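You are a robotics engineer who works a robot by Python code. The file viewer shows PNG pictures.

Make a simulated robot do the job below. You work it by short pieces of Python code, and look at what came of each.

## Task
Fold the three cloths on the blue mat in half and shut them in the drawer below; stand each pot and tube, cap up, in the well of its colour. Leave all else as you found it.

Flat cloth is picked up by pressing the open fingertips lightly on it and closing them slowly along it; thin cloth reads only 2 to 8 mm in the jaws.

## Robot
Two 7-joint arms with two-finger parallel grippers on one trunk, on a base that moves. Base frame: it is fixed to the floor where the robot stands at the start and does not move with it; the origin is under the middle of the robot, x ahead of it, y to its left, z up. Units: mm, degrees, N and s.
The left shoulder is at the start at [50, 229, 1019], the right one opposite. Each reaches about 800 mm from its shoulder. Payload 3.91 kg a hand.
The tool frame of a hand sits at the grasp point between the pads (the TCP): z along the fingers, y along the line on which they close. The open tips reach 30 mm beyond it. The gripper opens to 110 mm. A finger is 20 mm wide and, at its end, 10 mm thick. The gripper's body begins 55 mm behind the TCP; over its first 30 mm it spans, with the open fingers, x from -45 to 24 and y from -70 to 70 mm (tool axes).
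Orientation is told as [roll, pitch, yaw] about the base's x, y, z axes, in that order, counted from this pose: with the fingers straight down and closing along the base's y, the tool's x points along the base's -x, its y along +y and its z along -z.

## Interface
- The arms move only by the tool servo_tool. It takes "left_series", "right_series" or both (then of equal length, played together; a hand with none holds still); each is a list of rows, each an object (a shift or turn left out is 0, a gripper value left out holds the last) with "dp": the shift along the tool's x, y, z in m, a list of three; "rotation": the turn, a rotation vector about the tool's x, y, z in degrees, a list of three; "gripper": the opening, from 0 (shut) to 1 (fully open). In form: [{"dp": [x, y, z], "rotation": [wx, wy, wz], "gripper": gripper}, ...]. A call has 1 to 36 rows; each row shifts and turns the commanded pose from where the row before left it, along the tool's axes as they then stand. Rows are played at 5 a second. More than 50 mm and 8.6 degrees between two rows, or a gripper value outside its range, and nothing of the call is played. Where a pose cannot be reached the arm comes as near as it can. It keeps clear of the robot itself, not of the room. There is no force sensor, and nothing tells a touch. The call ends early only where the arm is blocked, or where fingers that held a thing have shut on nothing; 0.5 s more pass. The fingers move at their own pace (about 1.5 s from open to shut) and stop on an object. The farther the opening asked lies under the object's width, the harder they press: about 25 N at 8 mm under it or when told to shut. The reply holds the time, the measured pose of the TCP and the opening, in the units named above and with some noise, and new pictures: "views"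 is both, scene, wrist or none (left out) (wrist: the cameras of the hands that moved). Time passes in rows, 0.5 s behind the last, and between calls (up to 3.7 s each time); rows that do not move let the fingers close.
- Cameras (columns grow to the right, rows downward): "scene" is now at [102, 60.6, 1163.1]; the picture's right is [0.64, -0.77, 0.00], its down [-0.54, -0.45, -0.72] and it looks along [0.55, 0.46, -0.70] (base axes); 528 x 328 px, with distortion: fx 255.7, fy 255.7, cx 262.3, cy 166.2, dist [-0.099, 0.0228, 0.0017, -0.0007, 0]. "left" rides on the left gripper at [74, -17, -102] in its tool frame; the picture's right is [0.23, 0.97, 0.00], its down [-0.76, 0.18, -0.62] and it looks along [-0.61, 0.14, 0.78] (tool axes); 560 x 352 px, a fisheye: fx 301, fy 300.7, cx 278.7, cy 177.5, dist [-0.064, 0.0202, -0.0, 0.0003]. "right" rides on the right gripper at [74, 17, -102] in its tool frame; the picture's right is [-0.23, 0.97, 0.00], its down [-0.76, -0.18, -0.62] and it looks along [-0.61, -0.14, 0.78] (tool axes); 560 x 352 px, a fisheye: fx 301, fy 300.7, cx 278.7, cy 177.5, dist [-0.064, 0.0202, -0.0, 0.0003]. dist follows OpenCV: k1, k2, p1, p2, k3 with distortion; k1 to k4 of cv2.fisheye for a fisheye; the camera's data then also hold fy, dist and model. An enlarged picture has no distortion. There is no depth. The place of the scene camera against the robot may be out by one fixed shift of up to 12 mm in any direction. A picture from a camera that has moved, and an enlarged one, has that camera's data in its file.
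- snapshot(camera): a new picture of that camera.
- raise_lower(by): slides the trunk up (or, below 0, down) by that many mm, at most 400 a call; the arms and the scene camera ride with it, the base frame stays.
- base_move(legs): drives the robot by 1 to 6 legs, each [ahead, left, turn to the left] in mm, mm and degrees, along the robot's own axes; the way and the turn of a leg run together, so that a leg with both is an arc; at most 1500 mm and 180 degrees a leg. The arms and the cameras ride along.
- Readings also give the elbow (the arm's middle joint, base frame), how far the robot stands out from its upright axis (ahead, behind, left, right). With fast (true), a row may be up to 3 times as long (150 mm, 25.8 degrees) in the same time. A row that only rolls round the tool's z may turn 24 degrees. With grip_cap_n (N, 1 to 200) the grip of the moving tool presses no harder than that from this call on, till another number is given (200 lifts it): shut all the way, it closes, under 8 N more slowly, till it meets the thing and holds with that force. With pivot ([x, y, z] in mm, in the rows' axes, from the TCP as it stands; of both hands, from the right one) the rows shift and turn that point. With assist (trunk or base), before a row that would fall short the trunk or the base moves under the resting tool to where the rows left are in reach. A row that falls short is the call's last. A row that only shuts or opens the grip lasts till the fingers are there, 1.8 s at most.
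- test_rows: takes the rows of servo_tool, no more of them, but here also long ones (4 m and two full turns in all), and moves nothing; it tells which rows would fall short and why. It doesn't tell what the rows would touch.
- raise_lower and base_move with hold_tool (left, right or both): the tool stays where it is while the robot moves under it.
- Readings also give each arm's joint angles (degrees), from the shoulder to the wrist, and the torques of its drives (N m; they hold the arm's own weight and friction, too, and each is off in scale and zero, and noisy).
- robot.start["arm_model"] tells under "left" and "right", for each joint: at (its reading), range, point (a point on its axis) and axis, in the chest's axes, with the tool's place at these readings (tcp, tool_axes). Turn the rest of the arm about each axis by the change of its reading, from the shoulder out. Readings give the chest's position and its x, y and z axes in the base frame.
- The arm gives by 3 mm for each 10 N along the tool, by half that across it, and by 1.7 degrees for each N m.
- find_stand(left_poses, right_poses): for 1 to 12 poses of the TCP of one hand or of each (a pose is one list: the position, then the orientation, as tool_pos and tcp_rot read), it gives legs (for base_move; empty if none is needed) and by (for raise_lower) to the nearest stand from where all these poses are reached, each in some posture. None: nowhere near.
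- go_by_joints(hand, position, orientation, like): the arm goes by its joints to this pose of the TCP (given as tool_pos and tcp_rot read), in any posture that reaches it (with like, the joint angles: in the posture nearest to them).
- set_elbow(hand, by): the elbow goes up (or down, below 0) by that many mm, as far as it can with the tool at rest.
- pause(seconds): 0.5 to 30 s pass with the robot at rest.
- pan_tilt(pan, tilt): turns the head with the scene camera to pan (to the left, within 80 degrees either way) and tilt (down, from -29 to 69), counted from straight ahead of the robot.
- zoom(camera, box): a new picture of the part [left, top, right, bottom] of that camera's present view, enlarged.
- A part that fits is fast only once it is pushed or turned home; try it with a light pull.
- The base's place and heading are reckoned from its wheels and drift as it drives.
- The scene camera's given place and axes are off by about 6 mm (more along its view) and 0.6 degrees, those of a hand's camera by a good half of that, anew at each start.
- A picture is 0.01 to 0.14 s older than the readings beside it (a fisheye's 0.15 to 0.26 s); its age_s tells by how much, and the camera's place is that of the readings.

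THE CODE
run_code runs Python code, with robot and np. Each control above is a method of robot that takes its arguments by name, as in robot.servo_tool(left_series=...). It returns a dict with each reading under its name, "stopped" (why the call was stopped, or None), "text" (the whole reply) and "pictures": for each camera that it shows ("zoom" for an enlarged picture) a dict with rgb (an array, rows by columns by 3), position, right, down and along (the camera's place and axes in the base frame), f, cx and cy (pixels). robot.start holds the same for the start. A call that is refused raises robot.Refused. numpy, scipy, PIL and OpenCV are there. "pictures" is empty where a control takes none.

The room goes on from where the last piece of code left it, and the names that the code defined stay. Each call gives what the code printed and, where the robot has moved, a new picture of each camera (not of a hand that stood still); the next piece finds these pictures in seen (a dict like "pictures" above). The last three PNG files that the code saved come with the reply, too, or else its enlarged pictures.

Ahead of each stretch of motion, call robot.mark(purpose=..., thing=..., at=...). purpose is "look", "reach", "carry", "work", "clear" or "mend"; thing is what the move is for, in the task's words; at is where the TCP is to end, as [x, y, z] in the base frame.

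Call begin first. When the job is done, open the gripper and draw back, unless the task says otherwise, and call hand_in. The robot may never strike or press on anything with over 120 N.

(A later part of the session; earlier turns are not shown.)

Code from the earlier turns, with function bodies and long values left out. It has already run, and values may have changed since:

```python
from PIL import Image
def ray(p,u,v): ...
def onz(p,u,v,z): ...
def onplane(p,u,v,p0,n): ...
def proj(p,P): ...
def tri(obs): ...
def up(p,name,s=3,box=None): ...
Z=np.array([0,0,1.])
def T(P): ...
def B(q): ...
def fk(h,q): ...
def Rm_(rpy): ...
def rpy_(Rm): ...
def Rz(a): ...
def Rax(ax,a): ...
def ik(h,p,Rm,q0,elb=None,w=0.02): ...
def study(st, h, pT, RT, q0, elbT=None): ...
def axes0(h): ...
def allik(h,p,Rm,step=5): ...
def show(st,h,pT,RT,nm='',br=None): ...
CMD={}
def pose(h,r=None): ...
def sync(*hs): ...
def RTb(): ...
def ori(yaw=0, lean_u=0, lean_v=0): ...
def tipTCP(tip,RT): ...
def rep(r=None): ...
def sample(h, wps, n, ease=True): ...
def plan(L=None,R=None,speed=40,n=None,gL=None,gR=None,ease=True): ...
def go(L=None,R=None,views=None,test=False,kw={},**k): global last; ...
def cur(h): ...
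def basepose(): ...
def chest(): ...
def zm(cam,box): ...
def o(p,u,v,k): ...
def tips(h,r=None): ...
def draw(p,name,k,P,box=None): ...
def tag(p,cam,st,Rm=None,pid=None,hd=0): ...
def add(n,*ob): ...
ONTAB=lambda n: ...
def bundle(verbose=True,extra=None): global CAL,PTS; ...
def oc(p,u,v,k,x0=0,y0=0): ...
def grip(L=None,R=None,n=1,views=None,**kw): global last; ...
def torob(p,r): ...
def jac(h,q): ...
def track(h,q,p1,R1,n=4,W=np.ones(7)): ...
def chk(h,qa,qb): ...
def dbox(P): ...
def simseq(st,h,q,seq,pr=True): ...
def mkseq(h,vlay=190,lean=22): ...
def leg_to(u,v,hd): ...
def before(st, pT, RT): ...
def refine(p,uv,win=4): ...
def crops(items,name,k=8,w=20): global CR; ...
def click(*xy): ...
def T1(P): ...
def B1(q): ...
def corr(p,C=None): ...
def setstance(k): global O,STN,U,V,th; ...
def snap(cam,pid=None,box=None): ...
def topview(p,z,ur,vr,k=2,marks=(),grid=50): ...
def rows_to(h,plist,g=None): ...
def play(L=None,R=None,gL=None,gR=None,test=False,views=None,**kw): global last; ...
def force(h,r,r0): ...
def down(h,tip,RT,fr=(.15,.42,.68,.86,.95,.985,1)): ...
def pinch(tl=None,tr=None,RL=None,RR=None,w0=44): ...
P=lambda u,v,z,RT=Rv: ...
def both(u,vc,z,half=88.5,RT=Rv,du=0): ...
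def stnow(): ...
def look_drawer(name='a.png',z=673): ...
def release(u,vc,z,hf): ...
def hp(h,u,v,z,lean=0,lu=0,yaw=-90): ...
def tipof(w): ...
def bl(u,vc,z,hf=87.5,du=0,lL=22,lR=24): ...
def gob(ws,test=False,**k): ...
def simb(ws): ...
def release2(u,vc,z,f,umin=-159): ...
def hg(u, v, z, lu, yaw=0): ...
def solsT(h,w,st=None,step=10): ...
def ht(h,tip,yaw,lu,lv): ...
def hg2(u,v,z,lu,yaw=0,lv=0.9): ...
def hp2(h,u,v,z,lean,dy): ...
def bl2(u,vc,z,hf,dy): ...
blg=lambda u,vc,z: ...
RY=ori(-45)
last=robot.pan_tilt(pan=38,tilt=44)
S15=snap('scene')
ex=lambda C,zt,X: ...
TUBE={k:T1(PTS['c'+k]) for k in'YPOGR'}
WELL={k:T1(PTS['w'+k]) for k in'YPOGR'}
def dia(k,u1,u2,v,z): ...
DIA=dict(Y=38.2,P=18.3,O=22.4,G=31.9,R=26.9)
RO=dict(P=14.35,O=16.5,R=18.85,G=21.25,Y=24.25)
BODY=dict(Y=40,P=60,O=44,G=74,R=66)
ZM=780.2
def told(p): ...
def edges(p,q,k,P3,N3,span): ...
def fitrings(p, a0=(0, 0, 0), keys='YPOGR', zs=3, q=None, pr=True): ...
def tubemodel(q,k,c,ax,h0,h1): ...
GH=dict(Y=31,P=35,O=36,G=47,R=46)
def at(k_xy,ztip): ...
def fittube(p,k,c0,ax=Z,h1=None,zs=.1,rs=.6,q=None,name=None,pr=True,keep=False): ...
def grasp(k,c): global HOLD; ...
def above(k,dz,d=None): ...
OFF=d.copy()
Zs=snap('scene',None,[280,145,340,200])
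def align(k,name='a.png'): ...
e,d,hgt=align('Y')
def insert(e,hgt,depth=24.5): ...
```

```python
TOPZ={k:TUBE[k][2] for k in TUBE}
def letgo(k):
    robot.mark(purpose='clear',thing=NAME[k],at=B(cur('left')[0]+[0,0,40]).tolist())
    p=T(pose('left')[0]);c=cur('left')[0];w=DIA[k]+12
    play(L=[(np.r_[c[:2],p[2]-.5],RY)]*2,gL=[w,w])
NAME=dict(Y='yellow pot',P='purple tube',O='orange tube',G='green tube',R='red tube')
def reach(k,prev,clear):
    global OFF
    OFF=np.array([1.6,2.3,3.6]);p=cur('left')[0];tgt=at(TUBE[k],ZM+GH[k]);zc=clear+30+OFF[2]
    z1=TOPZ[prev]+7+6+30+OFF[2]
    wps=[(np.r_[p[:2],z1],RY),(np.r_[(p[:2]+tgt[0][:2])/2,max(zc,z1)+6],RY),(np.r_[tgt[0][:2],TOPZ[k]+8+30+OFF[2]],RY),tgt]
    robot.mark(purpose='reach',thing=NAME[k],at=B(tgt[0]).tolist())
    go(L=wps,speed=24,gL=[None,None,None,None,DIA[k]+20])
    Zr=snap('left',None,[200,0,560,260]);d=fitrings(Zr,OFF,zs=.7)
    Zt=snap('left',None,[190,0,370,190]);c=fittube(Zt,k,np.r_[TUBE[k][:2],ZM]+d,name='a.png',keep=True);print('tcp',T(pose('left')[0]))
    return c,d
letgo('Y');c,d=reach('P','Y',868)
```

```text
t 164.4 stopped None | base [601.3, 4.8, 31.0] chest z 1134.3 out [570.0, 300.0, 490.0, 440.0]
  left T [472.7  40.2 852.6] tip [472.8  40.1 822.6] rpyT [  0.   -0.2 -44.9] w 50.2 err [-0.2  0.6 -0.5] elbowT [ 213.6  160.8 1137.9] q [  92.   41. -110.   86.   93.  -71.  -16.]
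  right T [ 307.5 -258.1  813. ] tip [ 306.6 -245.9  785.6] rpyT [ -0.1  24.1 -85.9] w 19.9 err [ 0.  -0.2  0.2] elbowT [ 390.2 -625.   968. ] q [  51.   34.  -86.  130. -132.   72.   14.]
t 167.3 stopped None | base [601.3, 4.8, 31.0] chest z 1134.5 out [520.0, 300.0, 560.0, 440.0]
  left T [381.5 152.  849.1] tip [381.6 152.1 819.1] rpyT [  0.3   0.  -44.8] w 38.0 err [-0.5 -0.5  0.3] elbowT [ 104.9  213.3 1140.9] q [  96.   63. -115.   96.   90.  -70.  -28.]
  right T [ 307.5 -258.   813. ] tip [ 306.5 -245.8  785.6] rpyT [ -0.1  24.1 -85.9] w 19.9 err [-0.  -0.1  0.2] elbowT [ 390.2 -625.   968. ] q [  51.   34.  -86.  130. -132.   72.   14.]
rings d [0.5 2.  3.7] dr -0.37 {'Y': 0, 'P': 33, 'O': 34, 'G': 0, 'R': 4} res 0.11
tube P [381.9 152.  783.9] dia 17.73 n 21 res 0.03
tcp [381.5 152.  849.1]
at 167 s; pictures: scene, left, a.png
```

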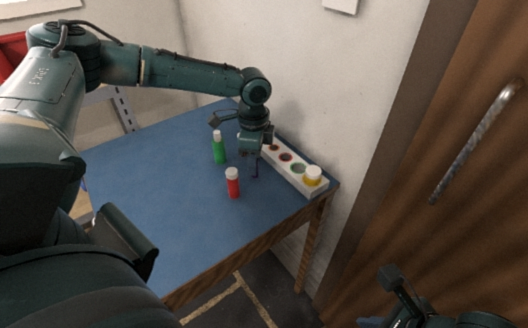

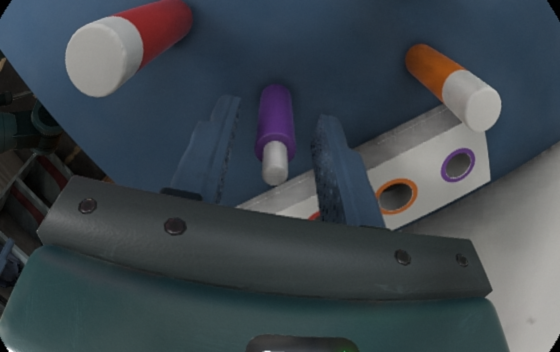

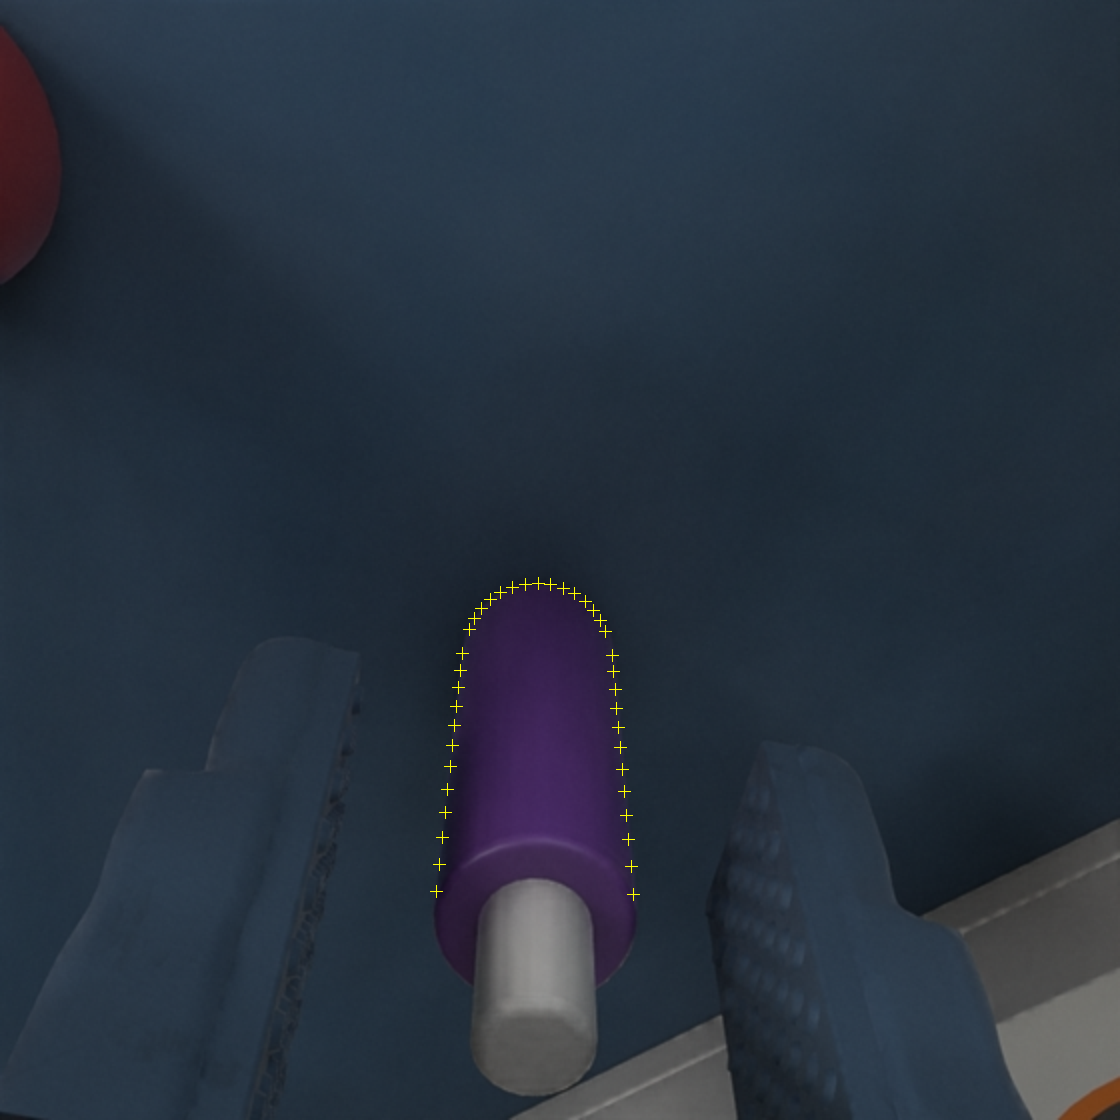

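```python
def grasp(k,c):
    global HOLD
    p=cur('left')[0];e=c[:2]-T(pose('left')[0])[:2]
    if np.linalg.norm(e)>1.2: play(L=[(np.r_[p[:2]+e,p[2]],RY)])
    grip(L=0,grip_cap_n=12)
    hs=[]
    for i in range(3):
        Zt=snap('left',None,[190,0,370,190]);c2=fittube(Zt,k,c,rs=.15,h1=min(BODY[k]-4,GH[k]+8),pr=(i==0));pp,Rm=pose('left');hs.append(Rm.T@(B(c2)-pp))
    HOLD=np.mean(hs,0);print('in hand',HOLD,'width',last['left_width'])
    return abs(last['left_width']-DIA[k])<4
def carry(k,via=None):
    global OFF
    OFF=np.array([2.4,2.0,4.3]);p=cur('left')[0];a=above(k,5);dirn=(a[0]-p)[:2];dirn/=np.linalg.norm(dirn)
    robot.mark(purpose='carry',thing=NAME[k],at=B(above(k,-22)[0]).tolist())
    w=[(p+np.r_[dirn*5,30],RY)]+([(np.r_[via,above(k,16)[0][2]],RY)] if via is not None else [(above(k,16)[0]-np.r_[dirn*35,0],RY)])+[a]
    go(L=w,speed=20)
if grasp('P',c):
    carry('P');e,d,hgt=align('P')
```

```text
t 169.1 stopped None | base [601.3, 4.8, 31.0] chest z 1134.5 out [520.0, 300.0, 560.0, 440.0]
  left T [381.5 152.4 848.9] tip [381.4 152.3 818.9] rpyT [ -0.1   0.  -44.8] w 17.3 err [-0.5 -0.2  0.1] elbowT [ 105.8  213.  1141. ] q [  95.   63. -114.   96.   91.  -70.  -28.]
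  right T [ 307.6 -258.   812.9] tip [ 306.6 -245.8  785.5] rpyT [ -0.1  24.1 -85.9] w 19.9 err [ 0.1 -0.1  0.1] elbowT [ 390.2 -625.   968. ] q [  51.   34.  -86.  130. -132.   72.   14.]
tube P [382.  152.4 783.9] dia 17.72 n 22 res 0.05
in hand [-0.3  0.5 65. ] width 17.3
t 171.5 stopped None | base [601.3, 4.8, 31.0] chest z 1134.9 out [630.0, 300.0, 510.0, 440.0]
  left T [472.2 238.5 883.5] tip [472.3 238.5 853.5] rpyT [  0.1  -0.2 -44.9] w 17.3 err [-0.  -0.5  0.2] elbowT [ 184.   180.4 1138.9] q [  93.   48. -110.   57.  102.  -76.  -53.]
  right T [ 307.5 -258.   812.9] tip [ 306.5 -245.8  785.5] rpyT [ -0.1  24.1 -85.9] w 19.9 err [-0.  -0.1  0.1] elbowT [ 390.2 -625.   968. ] q [  51.   34.  -86.  130. -132.   72.   14.]
hand cam [1.2 0. ] head cam [-2.  -0.6] -> shift [-0.57, 1.0] height 5.2 d [2.3 2.8 4.3] slip [-1.6  1.5 -0. ]
at 172 s; pictures: scene, left, a.png
```

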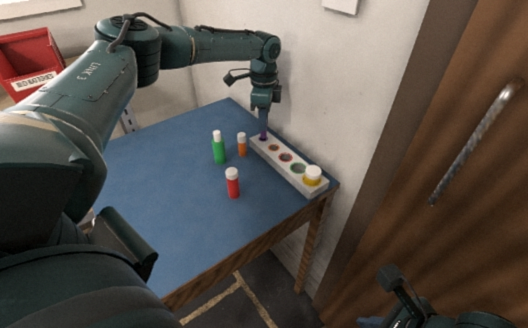

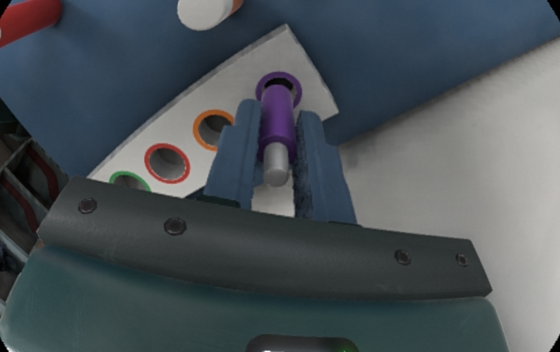

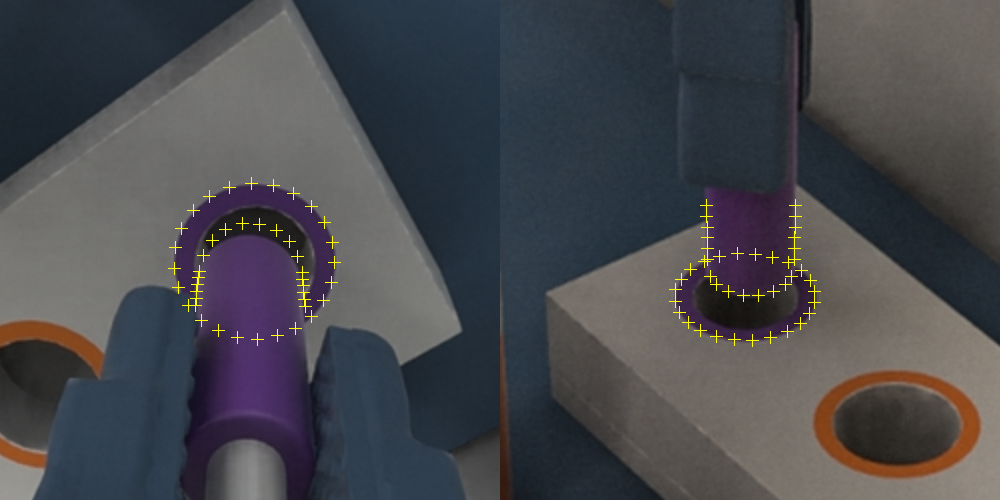

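```python
def align(k,name='a.png'):
    Zr=snap('left',None,[170,0,430,170]);d=fitrings(Zr,OFF,zs=.7,pr=False)
    pp,Rm=pose('left');c=T(pp+Rm@HOLD)
    dk=fitrings(Zr,d,keys=k,zs=.05,pr=False)
    c2=fittube(Zr,k,c,rs=.15,h1=min(BODY[k]-4,GH[k]),pr=False);e1=WELL[k][:2]+dk[:2]-c2[:2];hgt=c[2]-809-d[2];e0=WELL[k][:2]+dk[:2]-c[:2]
    uv=proj(told(S15),B(np.r_[WELL[k][:2],815]));Zs=snap('scene',None,[int(uv[0]-36),int(uv[1]-26),int(uv[0]+36),int(uv[1]+20)])
    ds=fitrings(Zs,(0,0,0),zs=.3,pr=False);ds=fitrings(Zs,ds,keys=k,zs=.05,pr=False)
    c3=fittube(Zs,k,np.r_[WELL[k][:2]+ds[:2]-e0,809+ds[2]+hgt],rs=.3,h1=18,pr=False);e2=WELL[k][:2]+ds[:2]-c3[:2]
    A=np.eye(2)/.7**2;b=A@e0
    for q,e,sg in((told(Zr),e1,.2),(told(Zs),e2,.35)):
        w=(c-T(q['position']))[:2];w/=np.linalg.norm(w);t=np.array([-w[1],w[0]]);M=np.outer(t,t)/sg**2;A+=M;b+=M@e
    e=np.linalg.solve(A,b);print('hold',np.round(e0,2),'hand cam',np.round(e1,2),'head cam',np.round(e2,2),'-> shift',np.round(e,2).tolist(),'height',round(hgt,1),'d',d)
    an=np.radians(np.arange(0,360,15));ims=[]
    for p,dd,cc in((Zr,dk,np.r_[WELL[k][:2]+dk[:2]-e,c[2]]),(Zs,ds,np.r_[WELL[k][:2]+ds[:2]-e,c3[2]])):
        q=told(p);draw(q,'_t.png',2,[B(np.r_[WELL[k][:2]+dd[:2]+RO[k]*np.array([np.cos(a),np.sin(a)]),809+dd[2]]) for a in an]+list(tubemodel(q,k,cc,Z,3,18)[0][::2]))
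        u,v=proj(q,B(cc))*2;ims.append(Image.open('_t.png').crop((int(u-250),int(v-270),int(u+250),int(v+230))))
    import os;os.remove('_t.png')
    im=Image.new('RGB',(1000,500));im.paste(ims[0],(0,0));im.paste(ims[1],(500,0));im.save(name)
    return e,d,hgt
e,d,hgt=align('P')
ok=np.linalg.norm(e-[-.5,1.6])<.9 and insert(e,hgt,22)
up(snap('scene',None,[235,110,295,160]),'b.png',2)
```

```text
hold [-0.3  1.5] hand cam [1.2 0.1] head cam [-2.  -0.6] -> shift [-0.54, 1.28] height 5.2 d [2.3 2.8 4.3]
t 172.7 stopped None | base [601.3, 4.8, 31.0] chest z 1134.9 out [630.0, 300.0, 510.0, 440.0]
  left T [471.5 240.7 872. ] tip [471.6 240.6 842. ] rpyT [  0.1  -0.2 -44.9] w 17.3 err [-0.2  0.4 -0.1] elbowT [ 185.6  178.8 1132.9] q [  91.   47. -109.   56.  101.  -75.  -53.]
  right T [ 307.6 -258.   812.9] tip [ 306.6 -245.8  785.5] rpyT [ -0.1  24.1 -85.9] w 19.9 err [ 0.1 -0.1  0.1] elbowT [ 390.2 -625.   968. ] q [  51.   34.  -86.  130. -132.   72.   14.]
t 173.7 stopped None | base [601.3, 4.8, 31.0] chest z 1135.1 out [620.0, 300.0, 510.0, 440.0]
  left T [471.5 240.9 856.8] tip [471.6 240.9 826.8] rpyT [  0.1  -0.2 -44.8] w 17.3 err [-0.2  0.6  2.2] elbowT [ 188.2  176.9 1125.9] q [  89.   47. -109.   55.  101.  -74.  -54.]
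  right T [ 307.3 -258.1  813.1] tip [ 306.4 -245.9  785.7] rpyT [ -0.1  24.1 -85.9] w 19.9 err [-0.2 -0.3  0.3] elbowT [ 390.2 -625.   968. ] q [  51.   34.  -86.  130. -132.   72.   14.]
depth reached 21.5 press 2.0
at 174 s; pictures: scene, left, a.png, b.png
```

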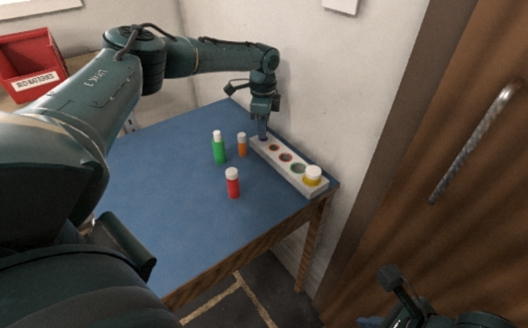

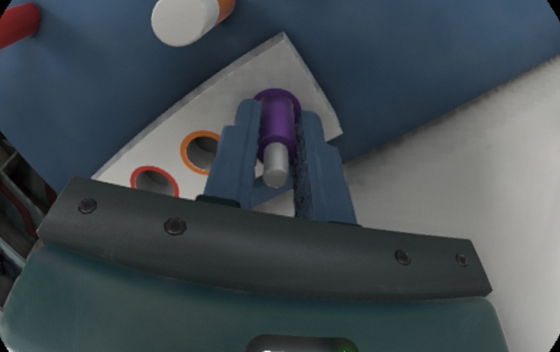

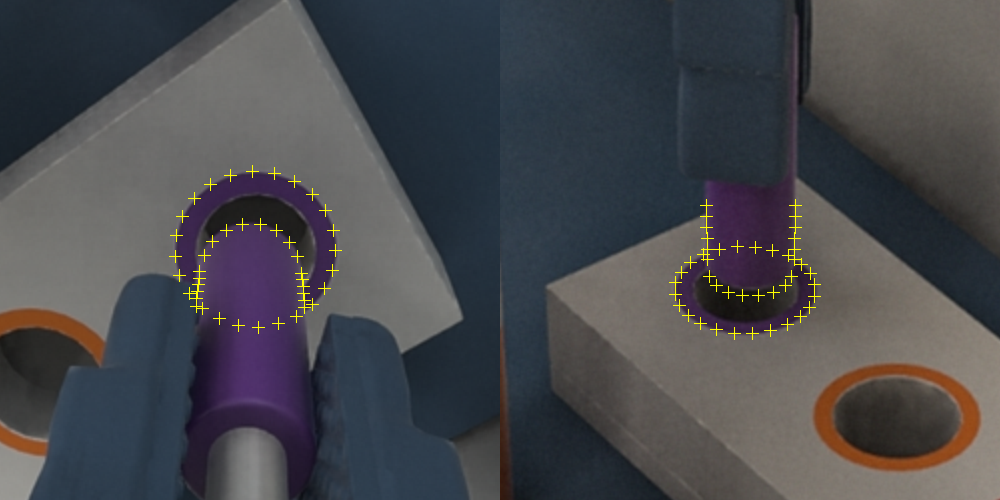

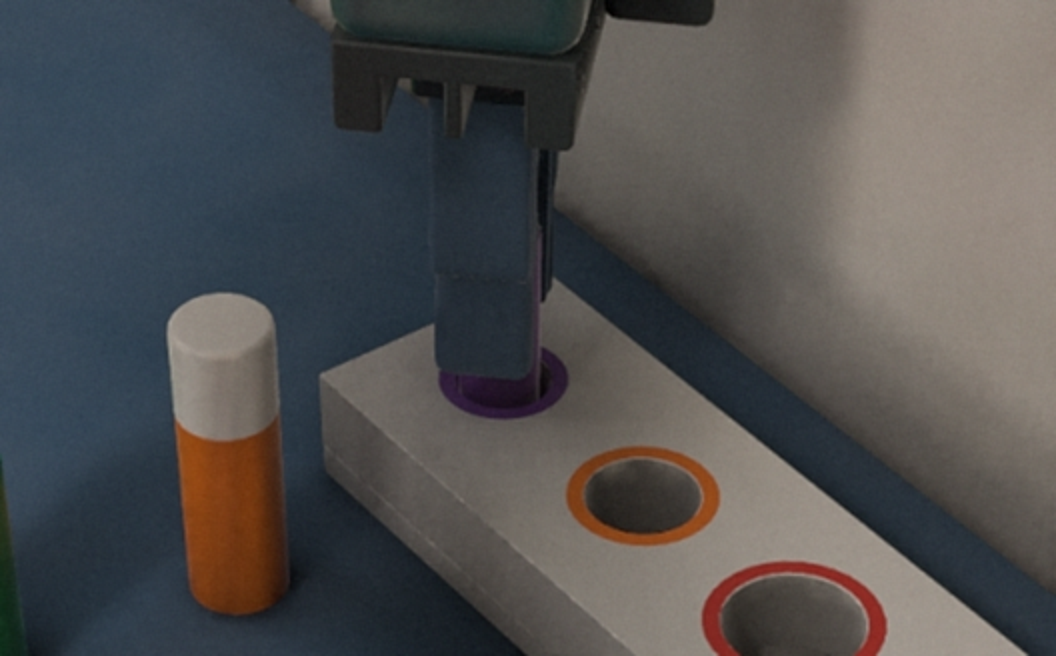

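```python
letgo('P');c,d=reach('O','P',868)
if np.linalg.norm(c[:2]-T(pose('left')[0])[:2])<4 and grasp('O',c):
    import shutil;shutil.copy('a.png','b.png')
    carry('O');e,d,hgt=align('O')
```

```text
t 174.4 stopped None | base [601.3, 4.8, 31.0] chest z 1135.0 out [630.0, 300.0, 510.0, 440.0]
  left T [471.5 240.7 856.4] tip [471.5 240.7 826.4] rpyT [  0.    0.  -44.8] w 29.3 err [-0.2  0.4  0.1] elbowT [ 188.2  176.9 1125.9] q [  89.   47. -109.   55.  101.  -74.  -54.]
  right T [ 307.4 -257.9  813. ] tip [ 306.4 -245.7  785.6] rpyT [ -0.1  24.1 -85.9] w 19.9 err [-0.1 -0.1  0.2] elbowT [ 390.2 -625.   968. ] q [  51.   34.  -86.  130. -132.   72.   14.]
t 176.6 stopped None | base [601.3, 4.8, 31.0] chest z 1133.4 out [560.0, 300.0, 550.0, 440.0]
  left T [403.5 244.3 849.9] tip [403.5 244.4 819.9] rpyT [  0.2   0.1 -44.9] w 42.4 err [-0.2  0.   0.1] elbowT [ 119.3  209.2 1132.9] q [  93.   61. -112.   74.   97.  -71.  -48.]
  right T [ 307.5 -258.   813. ] tip [ 306.5 -245.8  785.6] rpyT [ -0.1  24.1 -85.9] w 19.9 err [-0.  -0.1  0.2] elbowT [ 391.1 -625.2  967. ] q [  52.   34.  -86.  130. -132.   72.   14.]
rings d [2.7 3.4 3.6] dr -0.06 {'Y': 0, 'P': 13, 'O': 0, 'G': 0, 'R': 0} res 0.07
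tube O [404.  243.9 783.8] dia 22.05 n 36 res 0.05
tcp [403.5 244.3 849.9]
t 178.2 stopped None | base [601.3, 4.8, 31.0] chest z 1133.4 out [560.0, 300.0, 550.0, 440.0]
  left T [403.5 244.3 850.1] tip [403.5 244.4 820.1] rpyT [  0.2   0.1 -44.9] w 21.3 err [-0.2  0.   0.3] elbowT [ 119.3  209.2 1132.9] q [  93.   61. -112.   74.   97.  -71.  -48.]
  right T [ 307.6 -258.   812.9] tip [ 306.6 -245.8  785.5] rpyT [ -0.1  24.1 -85.9] w 19.9 err [ 0.1 -0.1  0.1] elbowT [ 391.1 -625.2  967. ] q [  52.   34.  -86.  130. -132.   72.   14.]
tube O [404.7 244.4 783.8] dia 21.91 n 37 res 0.09
in hand [-0.9  0.6 66.3] width 21.3
t 180.3 stopped None | base [601.3, 4.8, 31.0] chest z 1134.7 out [610.0, 300.0, 510.0, 440.0]
  left T [472.  189.8 884.9] tip [472.  189.8 854.9] rpyT [  0.1   0.  -44.9] w 21.3 err [-0.4  0.   0.3] elbowT [ 179.2  182.7 1143.9] q [  94.   49. -109.   68.   99.  -76.  -42.]
  right T [ 307.5 -258.   813. ] tip [ 306.5 -245.8  785.6] rpyT [ -0.1  24.1 -85.9] w 19.9 err [-0.  -0.1  0.2] elbowT [ 390.2 -625.   967.9] q [  51.   34.  -86.  130. -132.   72.   14.]
hold [-0.3 -0.2] hand cam [ 0.3 -0.4] head cam [-1.3 -1.7] -> shift [-0.05, -0.14] height 5.1 d [2.  2.2 4.4]
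at 180 s; pictures: scene, left, b.png, a.png
```

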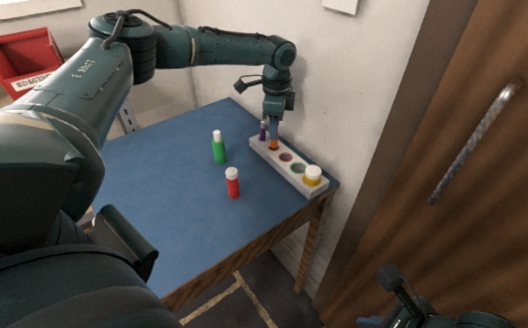

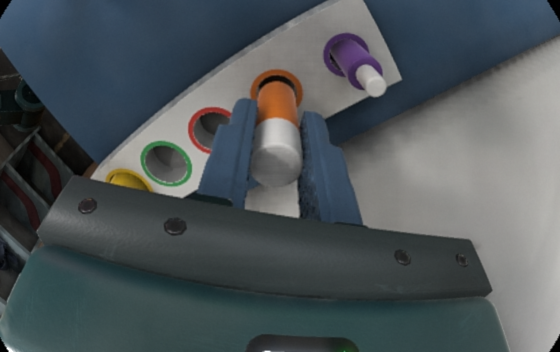

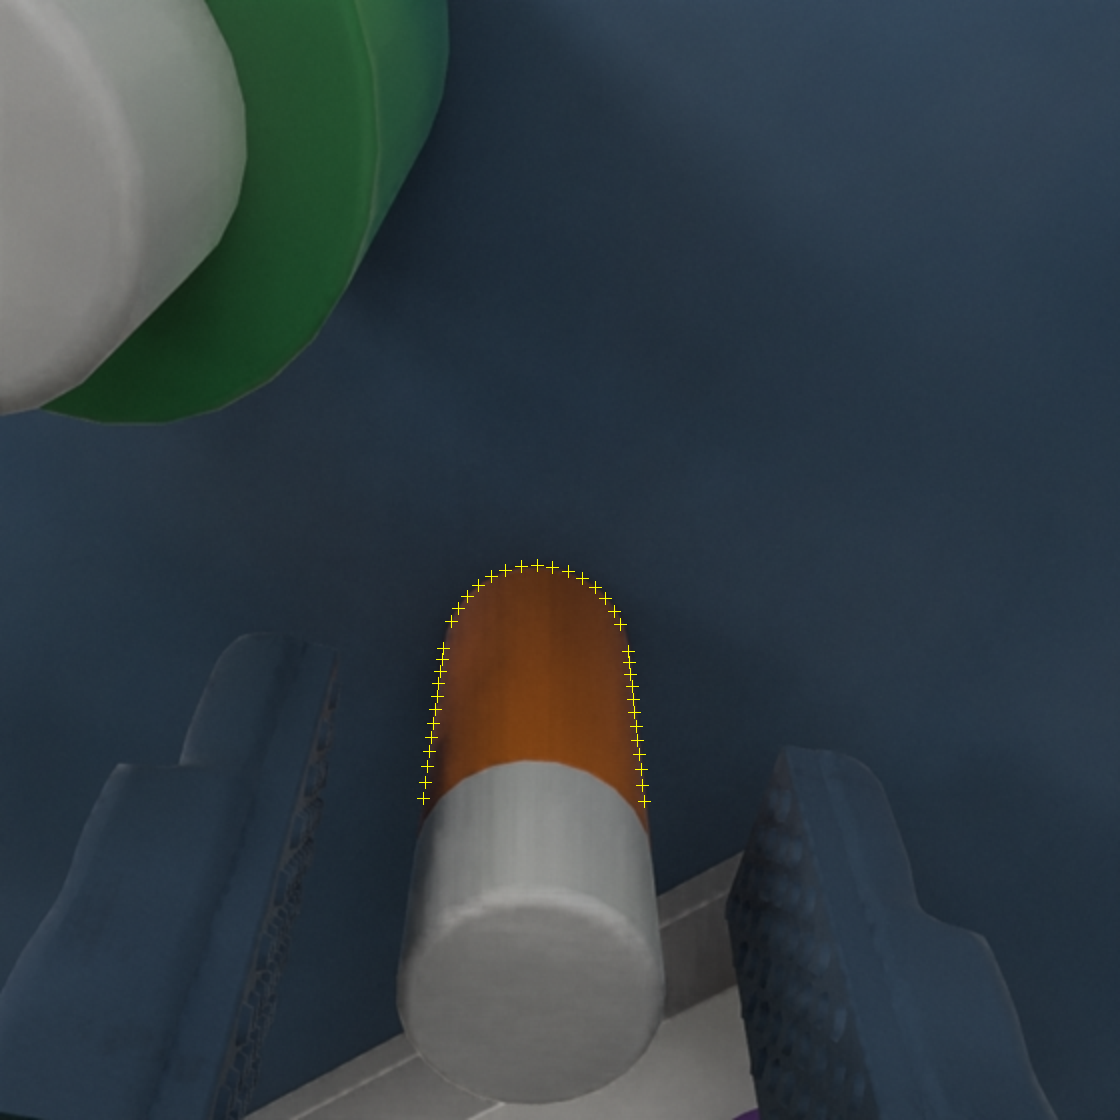

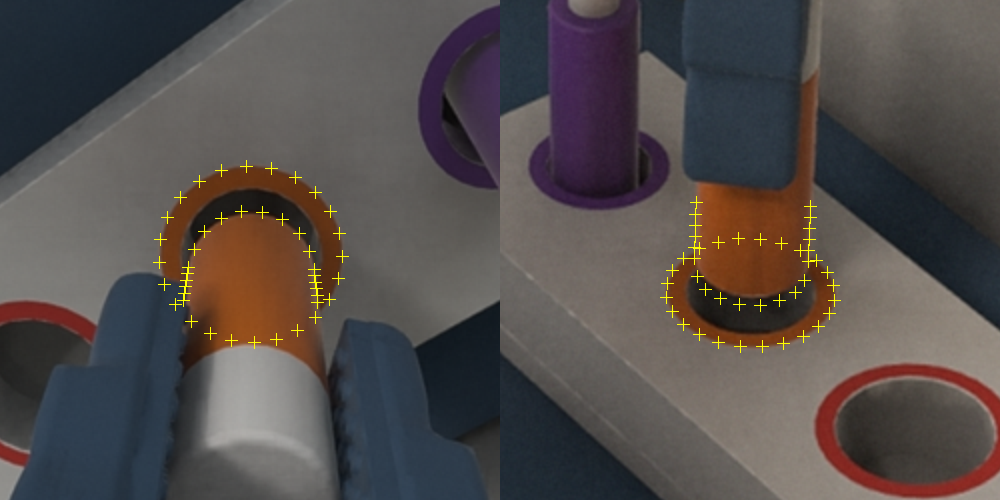

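```python
ok=insert(e,hgt,22)
if ok:
    letgo('O');c,d=reach('G','O',888)
    if np.linalg.norm(c[:2]-T(pose('left')[0])[:2])<4 and grasp('G',c):
        shutil.copy('a.png','b.png')
        carry('G');e,d,hgt=align('G')
```

```text
t 181.5 stopped None | base [601.3, 4.8, 31.0] chest z 1134.7 out [610.0, 300.0, 510.0, 440.0]
  left T [472.  189.7 873.7] tip [472.  189.7 843.7] rpyT [  0.1   0.  -44.9] w 21.3 err [-0.4  0.1  0.2] elbowT [ 181.2  182.1 1139.1] q [  93.   48. -109.   68.   98.  -75.  -42.]
  right T [ 307.6 -258.   812.9] tip [ 306.6 -245.8  785.5] rpyT [ -0.1  24.1 -85.9] w 19.9 err [ 0.1 -0.1  0.1] elbowT [ 390.2 -625.   967.9] q [  51.   34.  -86.  130. -132.   72.   14.]
t 182.5 stopped None | base [601.3, 4.8, 31.0] chest z 1134.8 out [610.0, 300.0, 510.0, 440.0]
  left T [472.1 189.9 858.4] tip [472.1 189.9 828.4] rpyT [  0.1   0.1 -44.8] w 21.3 err [-0.2  0.3  2.4] elbowT [ 183.   180.9 1131. ] q [  91.   48. -109.   66.   98.  -73.  -43.]
  right T [ 307.3 -258.   813.1] tip [ 306.4 -245.8  785.7] rpyT [ -0.1  24.1 -85.9] w 19.9 err [-0.2 -0.2  0.3] elbowT [ 390.2 -625.   967.9] q [  51.   34.  -86.  130. -132.   72.   14.]
depth reached 21.4 press 2.1
t 183.2 stopped None | base [601.3, 4.8, 31.0] chest z 1134.1 out [610.0, 300.0, 510.0, 440.0]
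  left T [472.2 189.6 858.4] tip [472.2 189.7 828.4] rpyT [  0.1   0.1 -44.9] w 34.2 err [-0.1  0.   0.5] elbowT [ 184.9  180.2 1135.1] q [  92.   48. -112.   67.   99.  -72.  -43.]
  right T [ 307.4 -258.1  813. ] tip [ 306.5 -245.9  785.6] rpyT [ -0.1  24.1 -85.9] w 19.9 err [-0.1 -0.2  0.2] elbowT [ 391.3 -625.3  967.9] q [  51.   34.  -86.  130. -132.   72.   14.]
t 186.1 stopped None | base [601.3, 4.8, 31.0] chest z 1133.4 out [500.0, 300.0, 580.0, 440.0]
  left T [339.4 257.6 861.2] tip [339.4 257.6 831.2] rpyT [  0.1   0.  -44.9] w 52.2 err [-0.2  0.4  0.4] elbowT [  53.   221.8 1137. ] q [  96.   73. -113.   86.   93.  -73.  -48.]
  right T [ 307.5 -257.9  813. ] tip [ 306.6 -245.7  785.6] rpyT [ -0.1  24.1 -85.9] w 19.9 err [0.  0.  0.2] elbowT [ 391.  -625.4  967. ] q [  52.   34.  -86.  130. -132.   72.   14.]
rings d [1.6 2.3 3.6] dr 0.0 {'Y': 0, 'P': 0, 'O': 0, 'G': 0, 'R': 0} res 0.0
tube G [337.7 258.2 783.8] dia 30.79 n 31 res 0.06
tcp [339.4 257.6 861.2]
t 186.6 stopped None | base [601.3, 4.8, 31.0] chest z 1133.4 out [500.0, 300.0, 580.0, 440.0]
  left T [338.2 257.8 861.1] tip [338.2 257.9 831.1] rpyT [  0.1   0.  -44.9] w 52.2 err [0.3 0.1 0.3] elbowT [  51.3  222.3 1137.1] q [  96.   74. -113.   86.   93.  -73.  -48.]
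  right T [ 307.5 -258.   812.9] tip [ 306.5 -245.8  785.5] rpyT [ -0.1  24.1 -85.9] w 19.9 err [-0.  -0.1  0.1] elbowT [ 391.  -625.4  967. ] q [  52.   34.  -86.  130. -132.   72.   14.]
t 188.3 stopped None | base [601.3, 4.8, 31.0] chest z 1133.4 out [500.0, 300.0, 580.0, 440.0]
  left T [338.1 258.  861.1] tip [338.2 258.  831.1] rpyT [  0.1   0.  -44.9] w 31.4 err [0.3 0.2 0.3] elbowT [  52.4  222.  1136.9] q [  96.   74. -113.   86.   93.  -73.  -48.]
  right T [ 307.6 -258.   812.9] tip [ 306.6 -245.8  785.5] rpyT [ -0.1  24.1 -85.9] w 19.9 err [ 0.1 -0.1  0.1] elbowT [ 391.  -625.4  967. ] q [  52.   34.  -86.  130. -132.   72.   14.]
tube G [339.6 257.  783.8] dia 31.86 n 27 res 0.05
in hand [-1.7  0.3 77.3] width 31.4
t 191.7 stopped None | base [601.3, 4.8, 31.0] chest z 1134.9 out [590.0, 300.0, 510.0, 440.0]
  left T [472.2  91.1 895.4] tip [472.1  91.  865.4] rpyT [ -0.2   0.  -44.9] w 31.2 err [-0.1  0.6 -0.2] elbowT [ 192.3  173.9 1157.1] q [  97.   46. -110.   83.   97.  -76.  -24.]
  right T [ 307.5 -257.9  813. ] tip [ 306.6 -245.7  785.6] rpyT [ -0.1  24.1 -85.9] w 19.9 err [0.  0.  0.2] elbowT [ 390.2 -625.   968. ] q [  51.   34.  -86.  130. -132.   72.   14.]
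hold [ 0.6 -1.9] hand cam [ 1.  -2.8] head cam [-0.3 -0.4] -> shift [-0.87, -1.5] height 5.7 d [2.4 0.6 3.4]
at 192 s; pictures: scene, left, b.png, a.png
```

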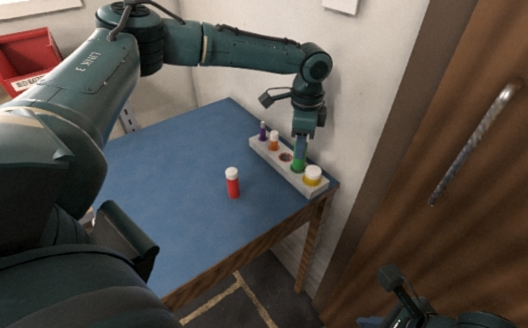

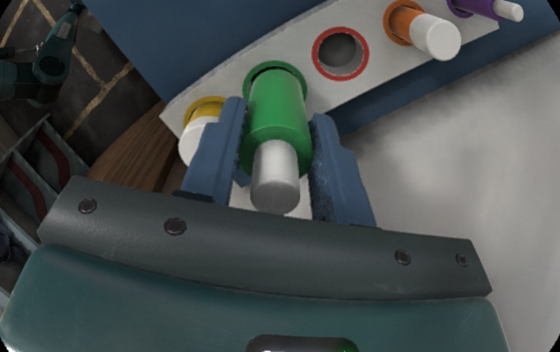

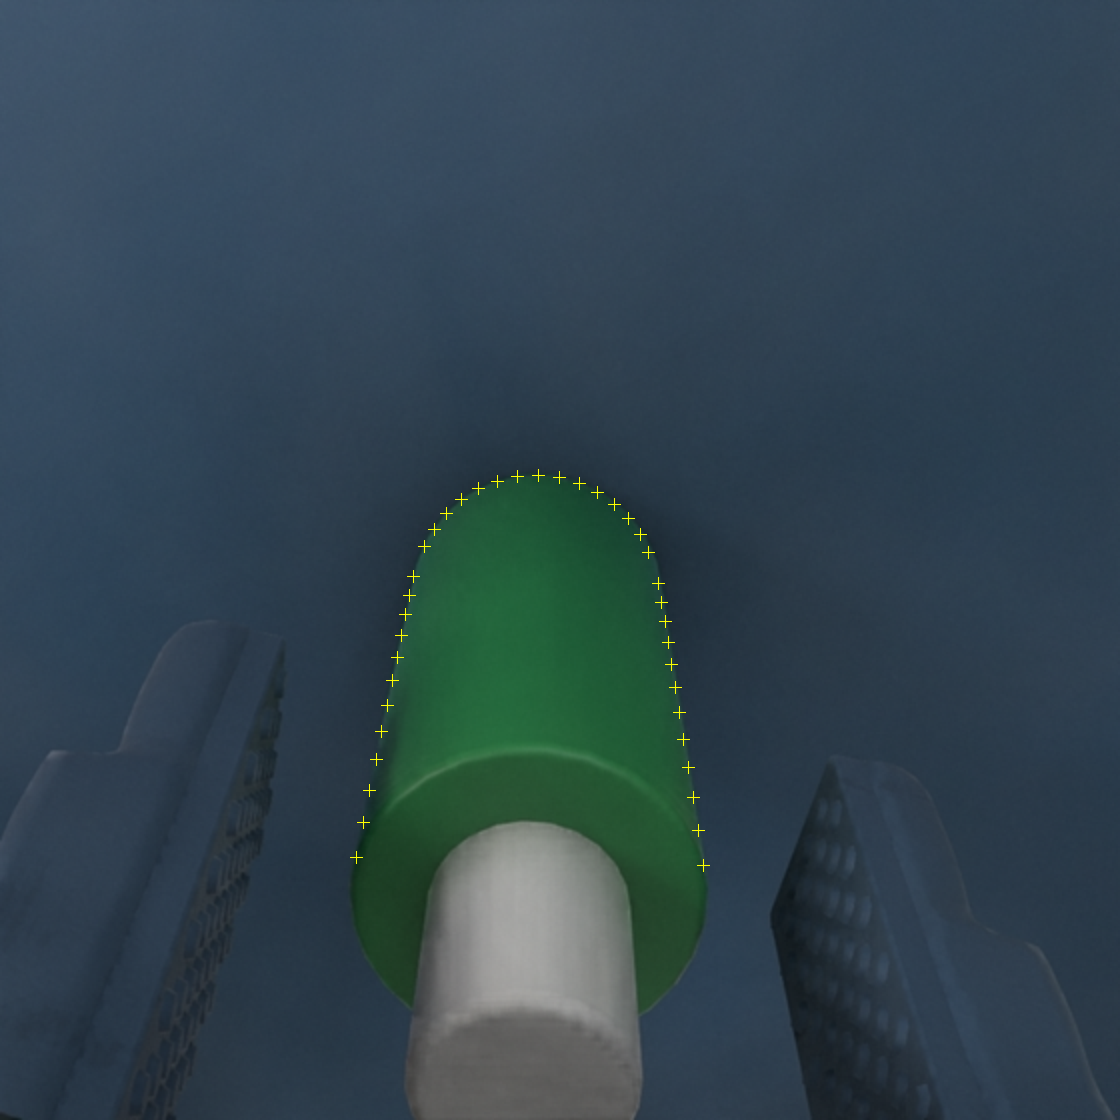

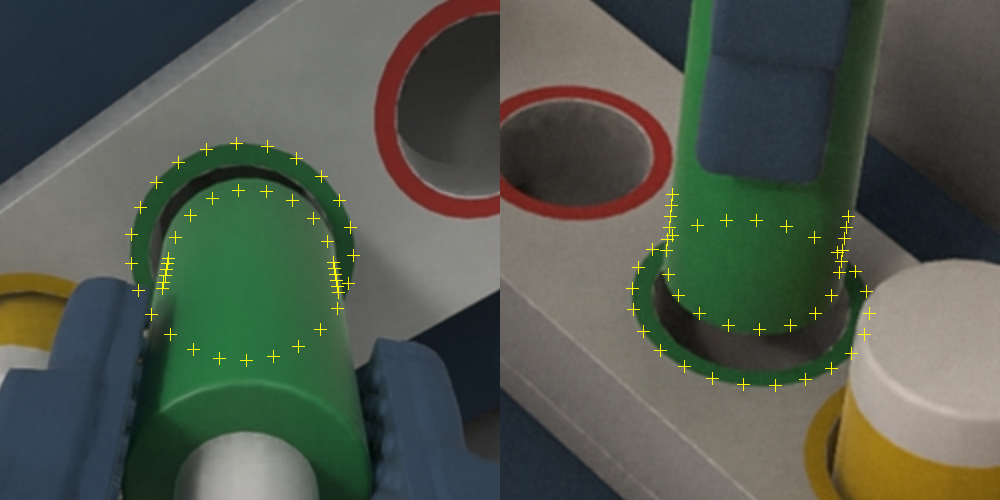

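```python
DIA['G']=31.9
HOLD=np.array([-0.3,0.4,77.3])
e,d,hgt=align('G')
```

```text
hold [ 1.5 -3. ] hand cam [-0.1 -4. ] head cam [-1.1 -0.4] -> shift [-2.08, -2.44] height 5.7 d [2.4 0.6 3.4]
at 192 s; pictures: a.png
```

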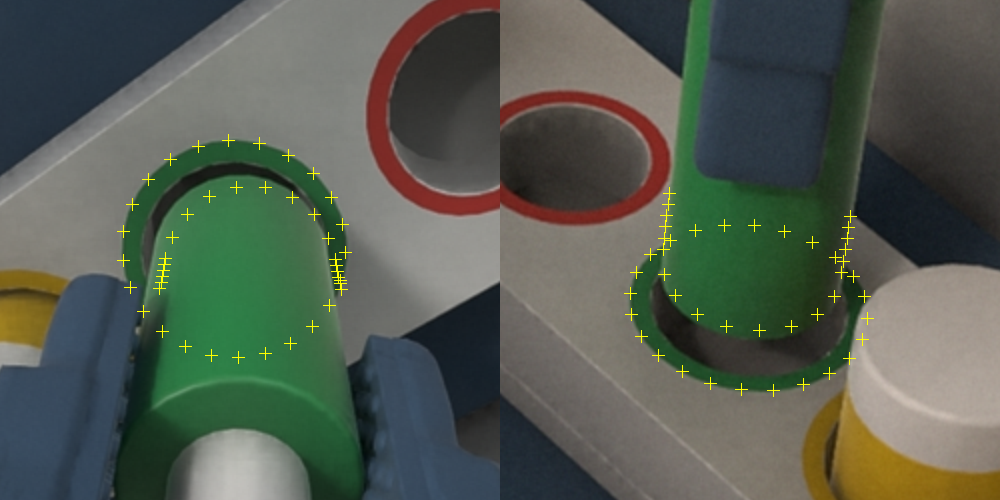

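```python
Zr=snap('left',None,[232,45,322,135]);up(Zr,'a.png',2)
Zs=snap('scene',None,[280,152,316,178]);up(Zs,'b.png',2)
```

```text
at 192 s; pictures: a.png, b.png
```

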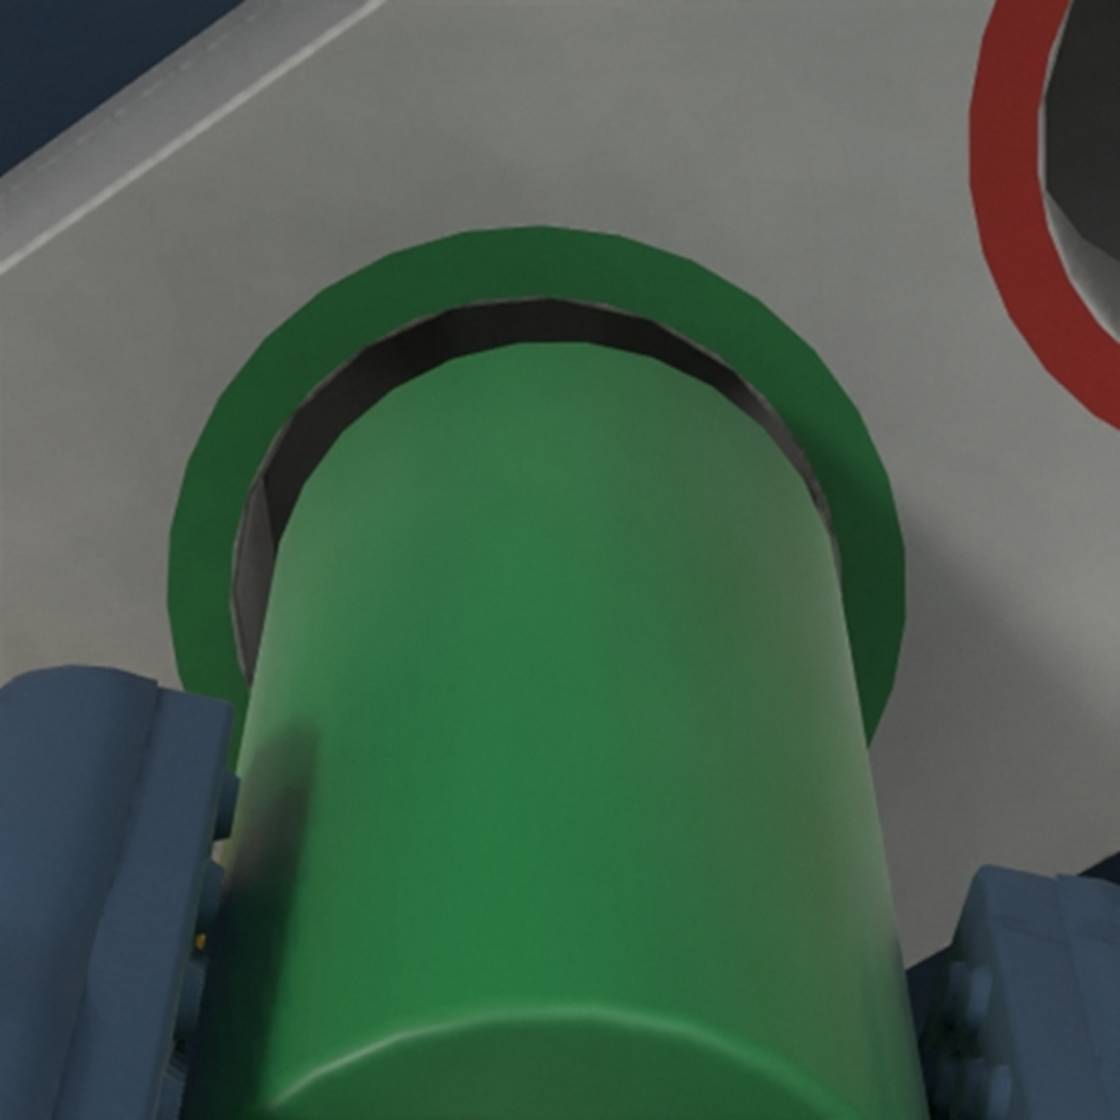

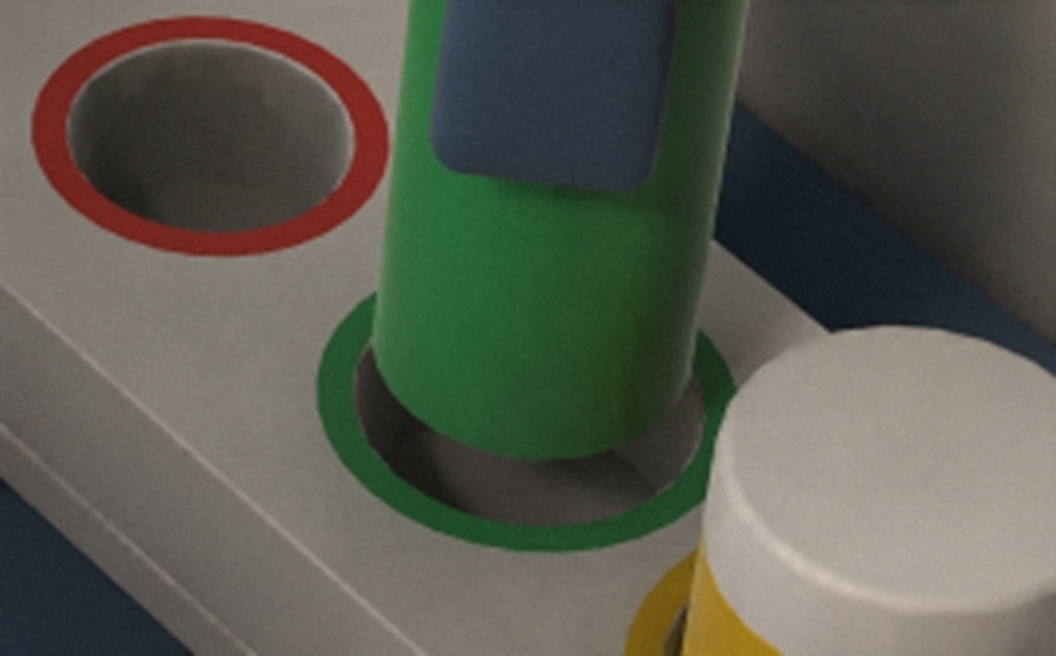

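```python
ok=insert(np.array([-.65,-.95]),5.2,22)
if ok:
    letgo('G');c,d=reach('R','G',893)
```

```text
t 192.9 stopped None | base [601.3, 4.8, 31.0] chest z 1134.9 out [590.0, 300.0, 510.0, 440.0]
  left T [471.8  90.1 884.7] tip [471.7  90.1 854.7] rpyT [ -0.1   0.  -44.9] w 31.2 err [0.2 0.6 0.3] elbowT [ 193.5  173.6 1152.2] q [  96.   45. -110.   83.   96.  -75.  -24.]
  right T [ 307.6 -258.   812.9] tip [ 306.6 -245.8  785.5] rpyT [ -0.1  24.1 -85.9] w 19.9 err [ 0.1 -0.1  0.1] elbowT [ 390.2 -625.   968. ] q [  51.   34.  -86.  130. -132.   72.   14.]
t 193.9 stopped None | base [601.3, 4.8, 31.0] chest z 1135.0 out [590.0, 300.0, 500.0, 440.0]
  left T [471.7  89.6 869.5] tip [471.7  89.6 839.5] rpyT [ -0.1   0.  -44.9] w 31.2 err [0.2 0.1 2.6] elbowT [ 196.2  172.7 1143.9] q [  94.   45. -110.   82.   96.  -73.  -24.]
  right T [ 307.2 -258.1  813.2] tip [ 306.3 -245.9  785.8] rpyT [ -0.1  24.1 -85.9] w 19.9 err [-0.3 -0.2  0.4] elbowT [ 390.2 -625.   968. ] q [  51.   34.  -86.  130. -132.   72.   14.]
depth reached 20.7 press 2.8
t 194.8 stopped None | base [601.3, 4.8, 31.0] chest z 1134.9 out [590.0, 300.0, 500.0, 440.0]
  left T [471.9  89.4 869.4] tip [471.8  89.3 839.4] rpyT [ -0.1   0.  -44.9] w 44.3 err [ 0.3 -0.1  0.4] elbowT [ 196.2  172.7 1143.9] q [  94.   45. -110.   82.   95.  -73.  -24.]
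  right T [ 307.5 -258.   813. ] tip [ 306.5 -245.8  785.6] rpyT [ -0.1  24.1 -85.9] w 19.9 err [-0.  -0.1  0.2] elbowT [ 390.2 -625.   968. ] q [  51.   34.  -86.  130. -132.   72.   14.]
t 198.1 stopped None | base [601.3, 4.8, 31.0] chest z 1133.6 out [440.0, 300.0, 590.0, 440.0]
  left T [305.5 130.2 860.1] tip [305.5 130.4 830.1] rpyT [  0.2   0.2 -44.9] w 47.1 err [-0.2 -0.2  0.3] elbowT [  33.9  223.2 1138. ] q [  98.   77. -116.  115.   84.  -74.  -22.]
  right T [ 307.5 -258.   813. ] tip [ 306.5 -245.8  785.6] rpyT [ -0.1  24.1 -85.9] w 19.9 err [-0.  -0.1  0.2] elbowT [ 391.3 -625.3  966.9] q [  51.   34.  -86.  130. -132.   72.   14.]
rings d [0.2 3.5 4.3] dr -0.38 {'Y': 0, 'P': 24, 'O': 24, 'G': 0, 'R': 0} res 0.34
tube R [305.5 131.2 784.5] dia 26.67 n 38 res 0.07
tcp [305.5 130.2 860.1]
at 198 s; pictures: scene, left, a.png
```

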